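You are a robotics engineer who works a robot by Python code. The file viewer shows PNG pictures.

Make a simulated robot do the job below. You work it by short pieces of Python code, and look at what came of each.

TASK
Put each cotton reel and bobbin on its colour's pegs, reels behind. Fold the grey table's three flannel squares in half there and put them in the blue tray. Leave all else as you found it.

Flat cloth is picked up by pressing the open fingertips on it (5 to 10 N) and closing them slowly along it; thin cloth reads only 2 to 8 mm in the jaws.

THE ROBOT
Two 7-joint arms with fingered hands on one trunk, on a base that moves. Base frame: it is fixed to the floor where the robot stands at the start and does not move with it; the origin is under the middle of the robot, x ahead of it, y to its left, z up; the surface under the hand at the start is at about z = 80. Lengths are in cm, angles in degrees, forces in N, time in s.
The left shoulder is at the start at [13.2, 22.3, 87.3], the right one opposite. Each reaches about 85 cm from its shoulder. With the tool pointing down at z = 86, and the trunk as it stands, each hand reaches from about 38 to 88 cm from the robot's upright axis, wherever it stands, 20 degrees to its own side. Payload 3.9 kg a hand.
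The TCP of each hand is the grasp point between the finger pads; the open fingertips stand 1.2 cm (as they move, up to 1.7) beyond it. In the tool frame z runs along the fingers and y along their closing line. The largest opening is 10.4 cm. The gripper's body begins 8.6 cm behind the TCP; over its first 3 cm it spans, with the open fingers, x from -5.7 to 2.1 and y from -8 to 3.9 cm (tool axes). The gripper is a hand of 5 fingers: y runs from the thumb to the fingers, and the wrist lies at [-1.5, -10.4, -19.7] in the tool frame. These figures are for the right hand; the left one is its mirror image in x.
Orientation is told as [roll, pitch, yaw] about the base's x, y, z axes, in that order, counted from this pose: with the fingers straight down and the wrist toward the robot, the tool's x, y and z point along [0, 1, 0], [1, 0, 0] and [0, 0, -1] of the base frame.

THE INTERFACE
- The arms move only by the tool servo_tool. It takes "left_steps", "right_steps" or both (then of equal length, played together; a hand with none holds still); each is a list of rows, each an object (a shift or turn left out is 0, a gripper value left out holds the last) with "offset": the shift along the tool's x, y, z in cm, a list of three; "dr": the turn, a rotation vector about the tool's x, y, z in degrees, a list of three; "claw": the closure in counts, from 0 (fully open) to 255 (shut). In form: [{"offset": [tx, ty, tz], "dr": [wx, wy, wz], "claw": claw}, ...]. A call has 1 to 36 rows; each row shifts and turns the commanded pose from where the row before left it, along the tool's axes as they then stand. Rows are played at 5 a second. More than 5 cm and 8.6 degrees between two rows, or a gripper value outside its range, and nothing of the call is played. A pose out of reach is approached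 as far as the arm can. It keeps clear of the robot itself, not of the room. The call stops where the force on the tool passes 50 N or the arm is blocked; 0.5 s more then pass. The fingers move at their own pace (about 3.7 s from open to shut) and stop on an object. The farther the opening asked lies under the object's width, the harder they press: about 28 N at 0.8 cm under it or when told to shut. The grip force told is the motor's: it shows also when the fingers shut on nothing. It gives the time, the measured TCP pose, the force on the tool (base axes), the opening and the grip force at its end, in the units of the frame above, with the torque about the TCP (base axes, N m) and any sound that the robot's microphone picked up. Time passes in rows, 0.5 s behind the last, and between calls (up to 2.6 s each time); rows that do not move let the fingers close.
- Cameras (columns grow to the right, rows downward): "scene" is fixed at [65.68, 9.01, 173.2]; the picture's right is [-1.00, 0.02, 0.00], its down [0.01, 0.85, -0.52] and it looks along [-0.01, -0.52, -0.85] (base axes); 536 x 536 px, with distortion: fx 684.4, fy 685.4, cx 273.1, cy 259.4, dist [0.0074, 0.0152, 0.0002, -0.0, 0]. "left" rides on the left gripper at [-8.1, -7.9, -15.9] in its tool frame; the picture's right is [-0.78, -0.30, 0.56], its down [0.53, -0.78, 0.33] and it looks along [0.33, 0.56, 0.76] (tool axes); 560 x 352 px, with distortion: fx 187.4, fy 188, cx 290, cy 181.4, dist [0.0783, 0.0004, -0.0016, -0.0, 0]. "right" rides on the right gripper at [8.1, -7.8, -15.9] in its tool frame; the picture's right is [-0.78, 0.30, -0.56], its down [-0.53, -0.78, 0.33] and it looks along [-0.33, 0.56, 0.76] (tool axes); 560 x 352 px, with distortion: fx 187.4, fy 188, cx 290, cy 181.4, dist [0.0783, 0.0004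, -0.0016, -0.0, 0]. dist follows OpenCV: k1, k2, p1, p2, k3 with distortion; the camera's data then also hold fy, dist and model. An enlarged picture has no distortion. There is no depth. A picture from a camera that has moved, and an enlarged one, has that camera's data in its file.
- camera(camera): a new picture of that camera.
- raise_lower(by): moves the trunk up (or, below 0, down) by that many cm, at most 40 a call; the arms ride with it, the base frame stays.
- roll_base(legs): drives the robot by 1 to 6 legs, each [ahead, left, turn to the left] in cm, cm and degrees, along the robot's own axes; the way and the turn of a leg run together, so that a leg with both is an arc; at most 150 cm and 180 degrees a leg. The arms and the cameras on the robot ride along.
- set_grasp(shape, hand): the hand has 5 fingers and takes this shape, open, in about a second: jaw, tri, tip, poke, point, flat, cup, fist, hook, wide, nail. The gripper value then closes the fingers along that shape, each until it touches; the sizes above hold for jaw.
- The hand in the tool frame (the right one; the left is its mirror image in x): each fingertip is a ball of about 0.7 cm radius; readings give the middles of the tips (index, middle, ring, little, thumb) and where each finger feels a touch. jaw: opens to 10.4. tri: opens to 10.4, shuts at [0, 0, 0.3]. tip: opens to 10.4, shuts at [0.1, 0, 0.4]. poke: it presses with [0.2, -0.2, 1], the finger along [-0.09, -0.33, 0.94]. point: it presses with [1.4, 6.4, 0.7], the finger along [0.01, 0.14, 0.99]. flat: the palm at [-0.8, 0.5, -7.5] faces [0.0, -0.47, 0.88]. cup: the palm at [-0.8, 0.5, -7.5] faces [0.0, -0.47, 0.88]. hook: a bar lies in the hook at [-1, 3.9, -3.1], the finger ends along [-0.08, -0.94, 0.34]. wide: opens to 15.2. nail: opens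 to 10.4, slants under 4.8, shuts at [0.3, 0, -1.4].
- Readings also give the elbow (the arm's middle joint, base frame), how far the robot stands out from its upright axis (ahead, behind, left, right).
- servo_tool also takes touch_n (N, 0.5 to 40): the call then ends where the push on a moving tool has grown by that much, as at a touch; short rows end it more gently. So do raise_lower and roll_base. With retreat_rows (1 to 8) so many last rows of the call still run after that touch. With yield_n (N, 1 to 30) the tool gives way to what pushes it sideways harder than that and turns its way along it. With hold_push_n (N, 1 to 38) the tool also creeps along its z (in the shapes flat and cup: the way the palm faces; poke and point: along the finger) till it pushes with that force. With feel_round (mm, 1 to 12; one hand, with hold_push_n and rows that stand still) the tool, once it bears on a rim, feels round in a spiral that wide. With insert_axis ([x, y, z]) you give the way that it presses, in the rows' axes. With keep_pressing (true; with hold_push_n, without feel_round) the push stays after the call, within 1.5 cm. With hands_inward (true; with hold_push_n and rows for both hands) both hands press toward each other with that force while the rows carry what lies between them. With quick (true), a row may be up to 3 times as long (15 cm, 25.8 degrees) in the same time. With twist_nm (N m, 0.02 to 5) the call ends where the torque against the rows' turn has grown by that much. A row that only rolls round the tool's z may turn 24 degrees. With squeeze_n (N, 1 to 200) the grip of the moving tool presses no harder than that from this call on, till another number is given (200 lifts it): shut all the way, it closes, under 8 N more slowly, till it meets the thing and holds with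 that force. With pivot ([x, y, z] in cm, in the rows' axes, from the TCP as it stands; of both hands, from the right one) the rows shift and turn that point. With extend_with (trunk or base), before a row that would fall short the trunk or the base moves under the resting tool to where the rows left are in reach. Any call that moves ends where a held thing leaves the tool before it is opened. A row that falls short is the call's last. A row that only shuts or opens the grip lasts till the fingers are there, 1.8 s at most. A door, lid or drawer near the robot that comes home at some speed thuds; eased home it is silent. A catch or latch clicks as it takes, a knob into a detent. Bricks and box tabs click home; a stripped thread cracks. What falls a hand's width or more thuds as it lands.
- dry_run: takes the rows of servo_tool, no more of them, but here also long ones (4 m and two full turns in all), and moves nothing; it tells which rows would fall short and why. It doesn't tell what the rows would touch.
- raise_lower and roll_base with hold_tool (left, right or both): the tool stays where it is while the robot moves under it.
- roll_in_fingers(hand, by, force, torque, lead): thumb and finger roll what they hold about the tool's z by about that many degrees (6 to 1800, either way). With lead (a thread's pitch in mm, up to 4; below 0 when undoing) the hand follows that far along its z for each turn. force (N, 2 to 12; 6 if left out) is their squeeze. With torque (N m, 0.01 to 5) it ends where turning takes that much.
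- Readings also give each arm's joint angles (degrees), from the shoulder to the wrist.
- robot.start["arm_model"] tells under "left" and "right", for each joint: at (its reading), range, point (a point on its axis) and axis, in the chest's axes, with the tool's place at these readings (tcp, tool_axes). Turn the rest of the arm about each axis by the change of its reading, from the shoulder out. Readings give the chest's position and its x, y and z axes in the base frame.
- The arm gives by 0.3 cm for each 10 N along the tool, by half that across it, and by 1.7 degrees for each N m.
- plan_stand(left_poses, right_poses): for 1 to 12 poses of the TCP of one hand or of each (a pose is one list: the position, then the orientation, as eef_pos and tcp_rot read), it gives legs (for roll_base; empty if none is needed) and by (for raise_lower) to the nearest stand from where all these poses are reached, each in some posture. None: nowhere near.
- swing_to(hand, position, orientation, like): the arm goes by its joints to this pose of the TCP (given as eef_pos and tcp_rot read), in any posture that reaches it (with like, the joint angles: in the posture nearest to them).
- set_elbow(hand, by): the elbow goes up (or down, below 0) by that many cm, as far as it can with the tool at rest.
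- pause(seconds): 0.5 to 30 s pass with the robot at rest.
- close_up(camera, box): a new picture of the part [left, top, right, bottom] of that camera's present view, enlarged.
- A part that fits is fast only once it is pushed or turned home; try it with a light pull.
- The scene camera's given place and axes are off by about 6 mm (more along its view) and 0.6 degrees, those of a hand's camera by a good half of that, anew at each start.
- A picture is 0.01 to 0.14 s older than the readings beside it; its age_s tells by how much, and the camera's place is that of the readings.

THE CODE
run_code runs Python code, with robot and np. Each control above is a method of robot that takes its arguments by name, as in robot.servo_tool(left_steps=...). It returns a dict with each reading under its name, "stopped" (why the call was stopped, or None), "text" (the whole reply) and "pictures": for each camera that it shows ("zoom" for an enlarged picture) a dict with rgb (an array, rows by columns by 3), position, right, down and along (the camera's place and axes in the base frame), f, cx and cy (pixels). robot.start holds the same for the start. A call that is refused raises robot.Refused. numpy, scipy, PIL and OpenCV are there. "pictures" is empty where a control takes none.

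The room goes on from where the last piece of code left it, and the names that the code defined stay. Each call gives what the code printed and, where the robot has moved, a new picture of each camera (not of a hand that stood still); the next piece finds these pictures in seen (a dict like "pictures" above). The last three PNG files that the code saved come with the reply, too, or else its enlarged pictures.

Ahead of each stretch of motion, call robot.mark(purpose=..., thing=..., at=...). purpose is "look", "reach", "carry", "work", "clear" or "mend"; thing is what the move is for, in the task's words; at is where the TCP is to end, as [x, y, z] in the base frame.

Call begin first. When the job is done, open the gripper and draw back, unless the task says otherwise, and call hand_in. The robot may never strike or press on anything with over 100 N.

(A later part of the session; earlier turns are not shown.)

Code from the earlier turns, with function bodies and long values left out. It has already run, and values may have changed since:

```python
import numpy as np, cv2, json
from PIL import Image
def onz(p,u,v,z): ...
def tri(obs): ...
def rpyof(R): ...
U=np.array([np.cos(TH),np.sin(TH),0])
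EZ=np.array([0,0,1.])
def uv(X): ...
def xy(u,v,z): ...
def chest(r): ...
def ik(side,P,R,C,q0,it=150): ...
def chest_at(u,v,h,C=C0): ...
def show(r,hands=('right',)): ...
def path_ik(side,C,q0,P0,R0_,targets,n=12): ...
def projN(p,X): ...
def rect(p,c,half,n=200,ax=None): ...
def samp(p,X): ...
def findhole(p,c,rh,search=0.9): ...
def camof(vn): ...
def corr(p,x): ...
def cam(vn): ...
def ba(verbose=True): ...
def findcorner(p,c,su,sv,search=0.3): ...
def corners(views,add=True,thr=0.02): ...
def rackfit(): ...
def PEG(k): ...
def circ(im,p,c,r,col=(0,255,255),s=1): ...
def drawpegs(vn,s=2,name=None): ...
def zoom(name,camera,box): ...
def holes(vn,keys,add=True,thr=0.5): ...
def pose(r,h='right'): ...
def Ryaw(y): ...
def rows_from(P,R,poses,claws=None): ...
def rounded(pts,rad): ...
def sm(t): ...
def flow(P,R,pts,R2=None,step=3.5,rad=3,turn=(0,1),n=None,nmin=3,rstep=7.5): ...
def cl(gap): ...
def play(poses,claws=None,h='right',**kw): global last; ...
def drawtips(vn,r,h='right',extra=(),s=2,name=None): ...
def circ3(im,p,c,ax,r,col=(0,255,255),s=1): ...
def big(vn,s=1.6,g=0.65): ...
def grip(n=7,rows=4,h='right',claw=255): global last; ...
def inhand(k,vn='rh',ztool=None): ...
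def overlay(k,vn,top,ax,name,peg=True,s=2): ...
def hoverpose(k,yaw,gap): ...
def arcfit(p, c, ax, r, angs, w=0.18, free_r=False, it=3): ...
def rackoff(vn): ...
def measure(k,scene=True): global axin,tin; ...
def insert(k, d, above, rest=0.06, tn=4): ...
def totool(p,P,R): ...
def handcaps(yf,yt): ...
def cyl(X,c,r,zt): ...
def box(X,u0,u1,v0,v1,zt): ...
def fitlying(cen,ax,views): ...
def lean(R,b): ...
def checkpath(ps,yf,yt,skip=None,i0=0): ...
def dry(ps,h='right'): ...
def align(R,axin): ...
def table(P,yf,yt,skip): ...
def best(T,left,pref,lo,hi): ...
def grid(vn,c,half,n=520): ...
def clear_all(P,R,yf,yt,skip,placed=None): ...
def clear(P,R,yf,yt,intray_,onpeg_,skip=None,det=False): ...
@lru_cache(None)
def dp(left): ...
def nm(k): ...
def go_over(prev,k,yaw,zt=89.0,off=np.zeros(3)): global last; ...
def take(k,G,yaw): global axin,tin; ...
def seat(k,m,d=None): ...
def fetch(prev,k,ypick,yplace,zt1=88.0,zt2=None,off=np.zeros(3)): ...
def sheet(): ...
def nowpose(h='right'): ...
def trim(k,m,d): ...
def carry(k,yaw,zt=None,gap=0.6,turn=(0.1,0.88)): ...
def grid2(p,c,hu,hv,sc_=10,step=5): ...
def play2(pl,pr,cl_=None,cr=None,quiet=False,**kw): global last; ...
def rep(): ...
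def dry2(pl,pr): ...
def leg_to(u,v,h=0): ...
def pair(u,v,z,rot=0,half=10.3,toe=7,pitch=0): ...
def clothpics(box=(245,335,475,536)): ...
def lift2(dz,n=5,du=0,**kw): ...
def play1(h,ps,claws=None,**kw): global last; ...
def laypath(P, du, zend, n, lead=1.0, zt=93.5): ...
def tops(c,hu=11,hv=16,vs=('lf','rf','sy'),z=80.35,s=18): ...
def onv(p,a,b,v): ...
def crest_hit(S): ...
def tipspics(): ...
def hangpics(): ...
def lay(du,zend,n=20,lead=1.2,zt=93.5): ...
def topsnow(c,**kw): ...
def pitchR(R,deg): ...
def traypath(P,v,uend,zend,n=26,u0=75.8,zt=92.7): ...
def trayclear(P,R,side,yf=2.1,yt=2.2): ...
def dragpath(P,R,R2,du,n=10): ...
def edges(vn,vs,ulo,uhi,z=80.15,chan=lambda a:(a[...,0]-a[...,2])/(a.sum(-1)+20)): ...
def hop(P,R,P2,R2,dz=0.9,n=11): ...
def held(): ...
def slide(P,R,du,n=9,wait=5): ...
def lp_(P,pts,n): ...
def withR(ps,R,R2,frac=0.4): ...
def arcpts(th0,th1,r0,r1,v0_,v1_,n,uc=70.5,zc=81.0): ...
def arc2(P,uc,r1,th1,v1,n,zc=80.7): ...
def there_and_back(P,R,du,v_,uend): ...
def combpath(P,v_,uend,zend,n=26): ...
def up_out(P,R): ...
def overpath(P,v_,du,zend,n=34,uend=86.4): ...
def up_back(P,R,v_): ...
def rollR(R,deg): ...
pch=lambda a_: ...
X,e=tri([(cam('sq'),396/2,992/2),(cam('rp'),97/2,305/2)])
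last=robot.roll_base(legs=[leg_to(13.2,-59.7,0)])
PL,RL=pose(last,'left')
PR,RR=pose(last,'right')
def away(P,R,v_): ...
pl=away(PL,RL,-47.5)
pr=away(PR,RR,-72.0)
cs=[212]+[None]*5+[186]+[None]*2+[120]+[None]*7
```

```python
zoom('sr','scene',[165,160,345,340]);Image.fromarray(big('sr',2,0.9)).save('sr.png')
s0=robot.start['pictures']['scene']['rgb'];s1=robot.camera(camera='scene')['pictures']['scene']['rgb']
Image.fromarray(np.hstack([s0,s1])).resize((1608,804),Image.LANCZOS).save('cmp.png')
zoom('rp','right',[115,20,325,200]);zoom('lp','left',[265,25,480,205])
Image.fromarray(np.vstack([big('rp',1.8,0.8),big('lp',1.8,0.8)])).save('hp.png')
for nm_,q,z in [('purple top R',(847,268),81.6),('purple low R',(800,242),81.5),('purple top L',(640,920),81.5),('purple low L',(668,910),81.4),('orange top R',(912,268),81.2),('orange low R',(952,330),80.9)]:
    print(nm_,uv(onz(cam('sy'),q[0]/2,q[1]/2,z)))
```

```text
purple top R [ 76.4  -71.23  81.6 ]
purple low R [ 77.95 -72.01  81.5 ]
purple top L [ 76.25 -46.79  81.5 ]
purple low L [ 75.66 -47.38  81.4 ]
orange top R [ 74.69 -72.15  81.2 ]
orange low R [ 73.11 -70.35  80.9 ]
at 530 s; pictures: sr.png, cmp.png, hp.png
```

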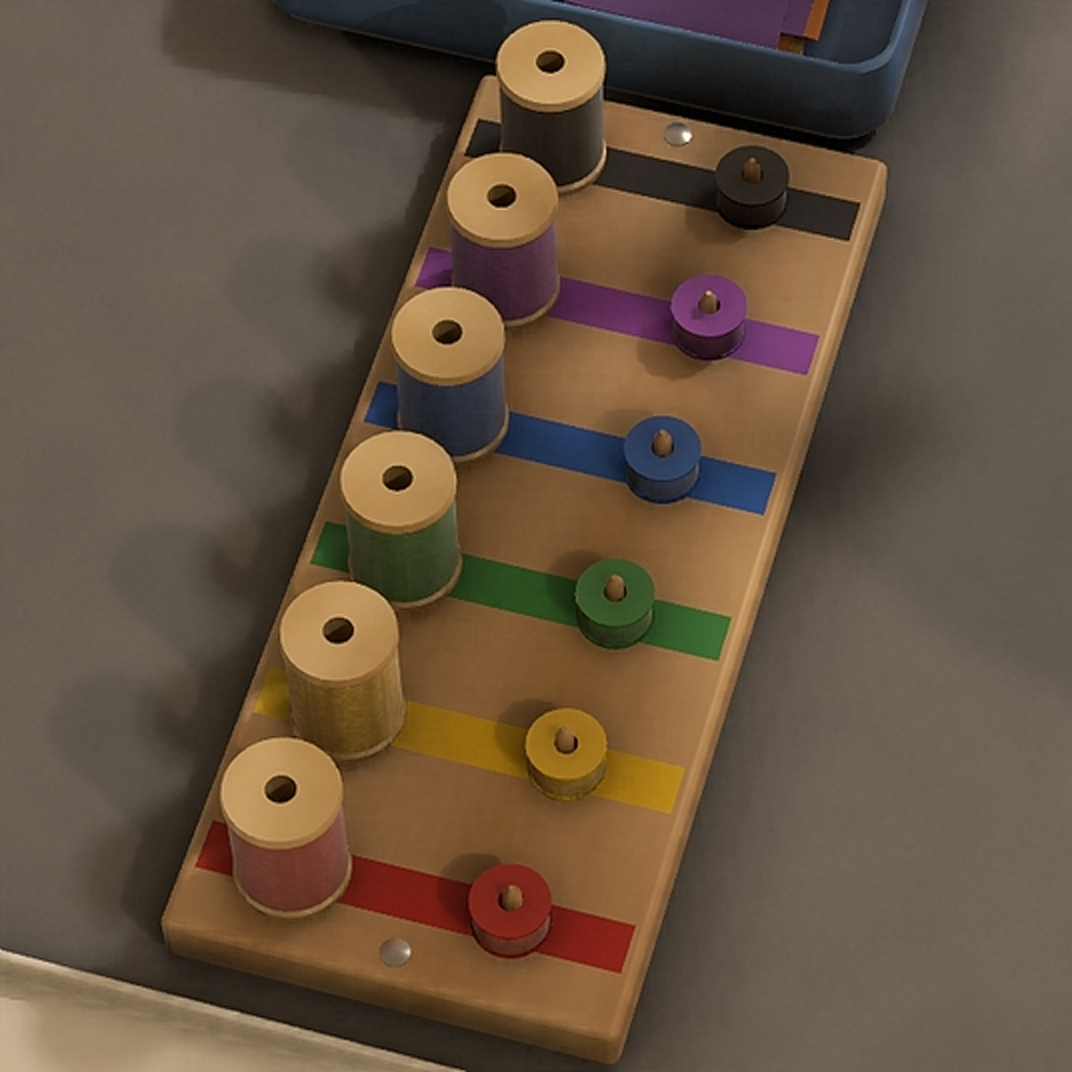

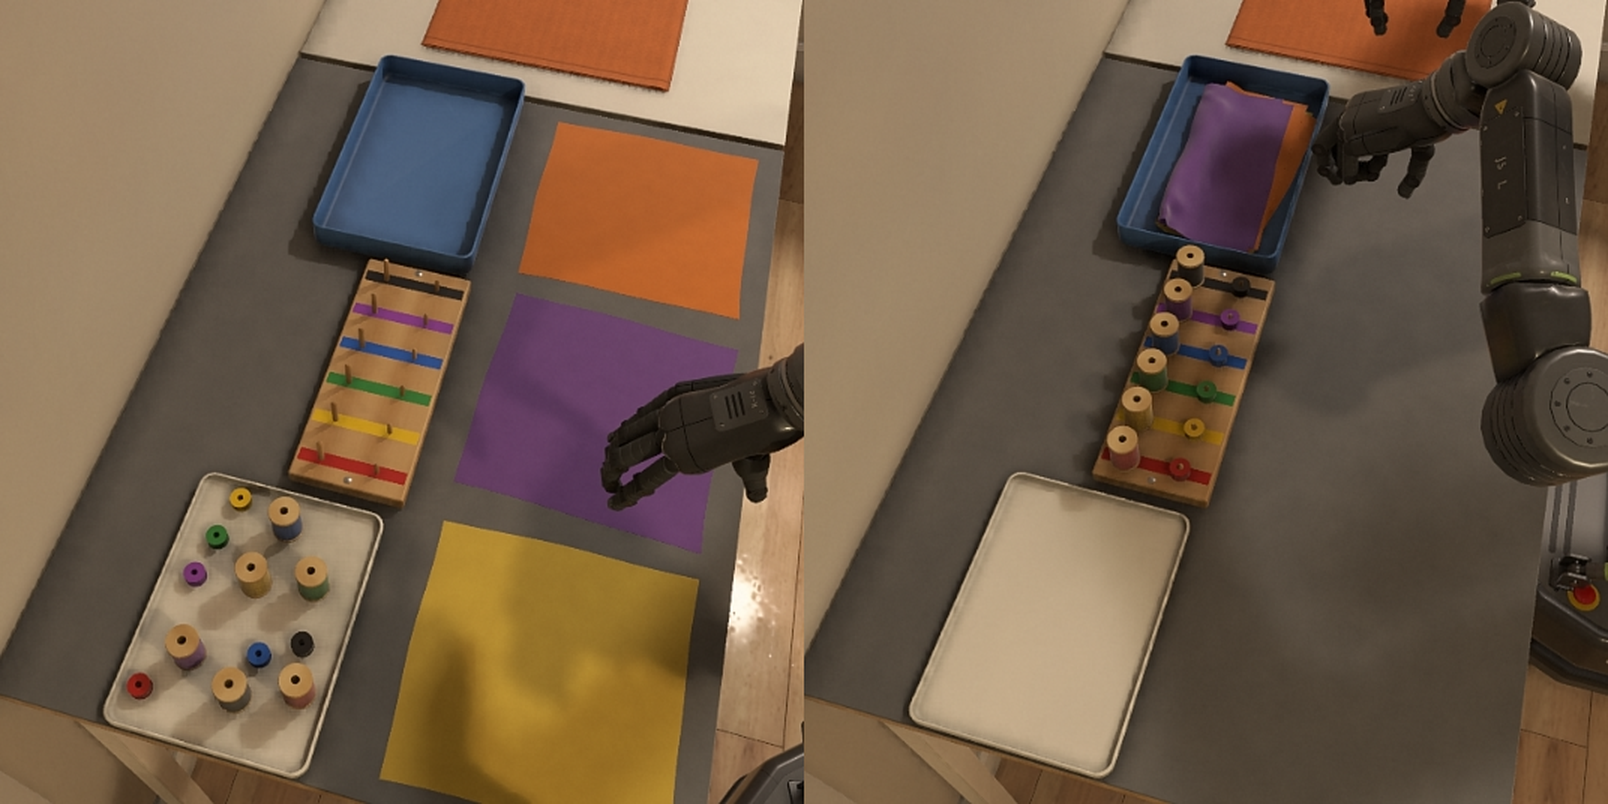

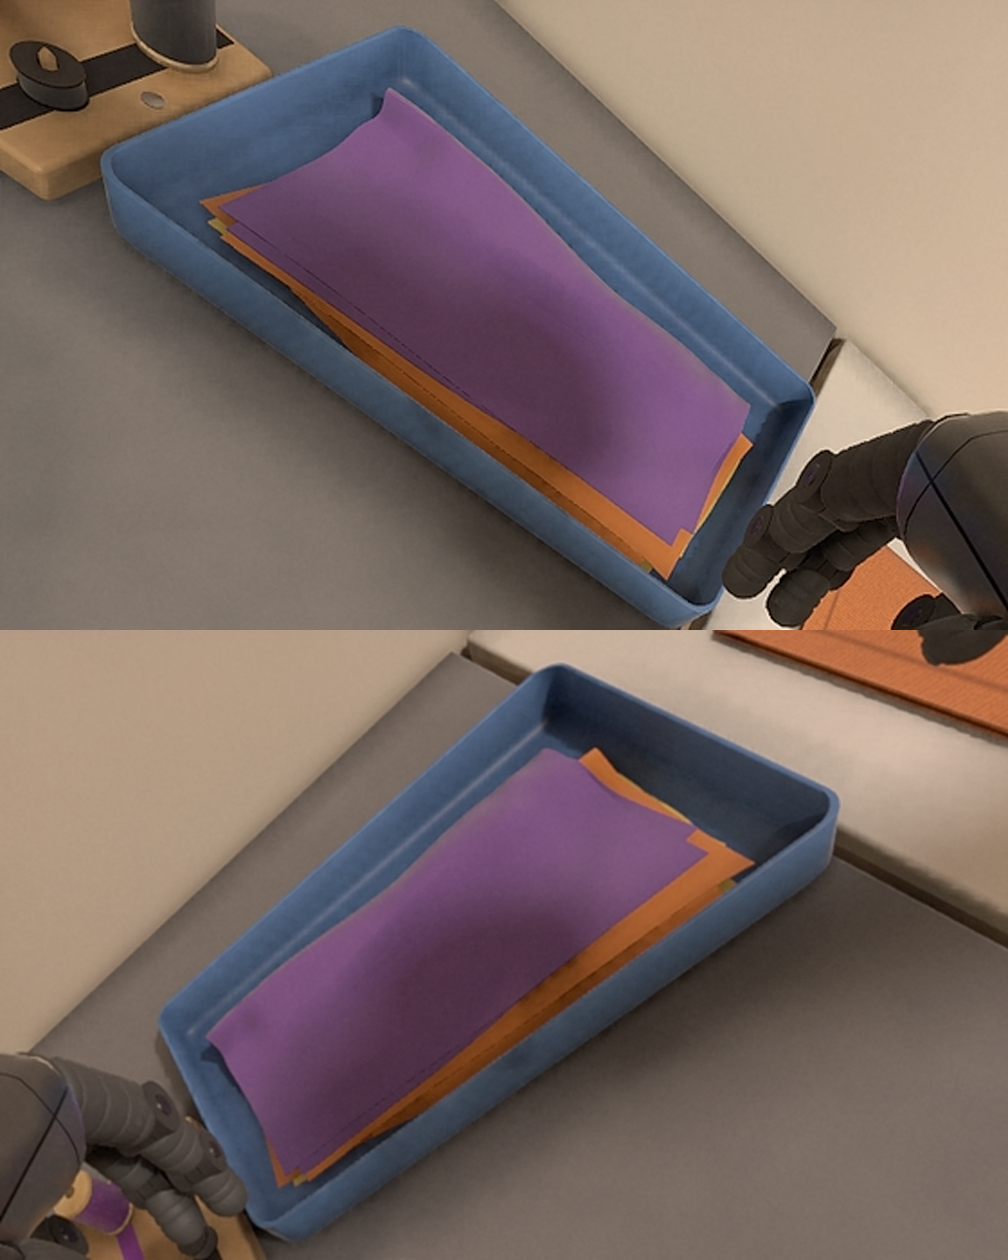

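Request:
hand_in()

```text
Handed in.
```

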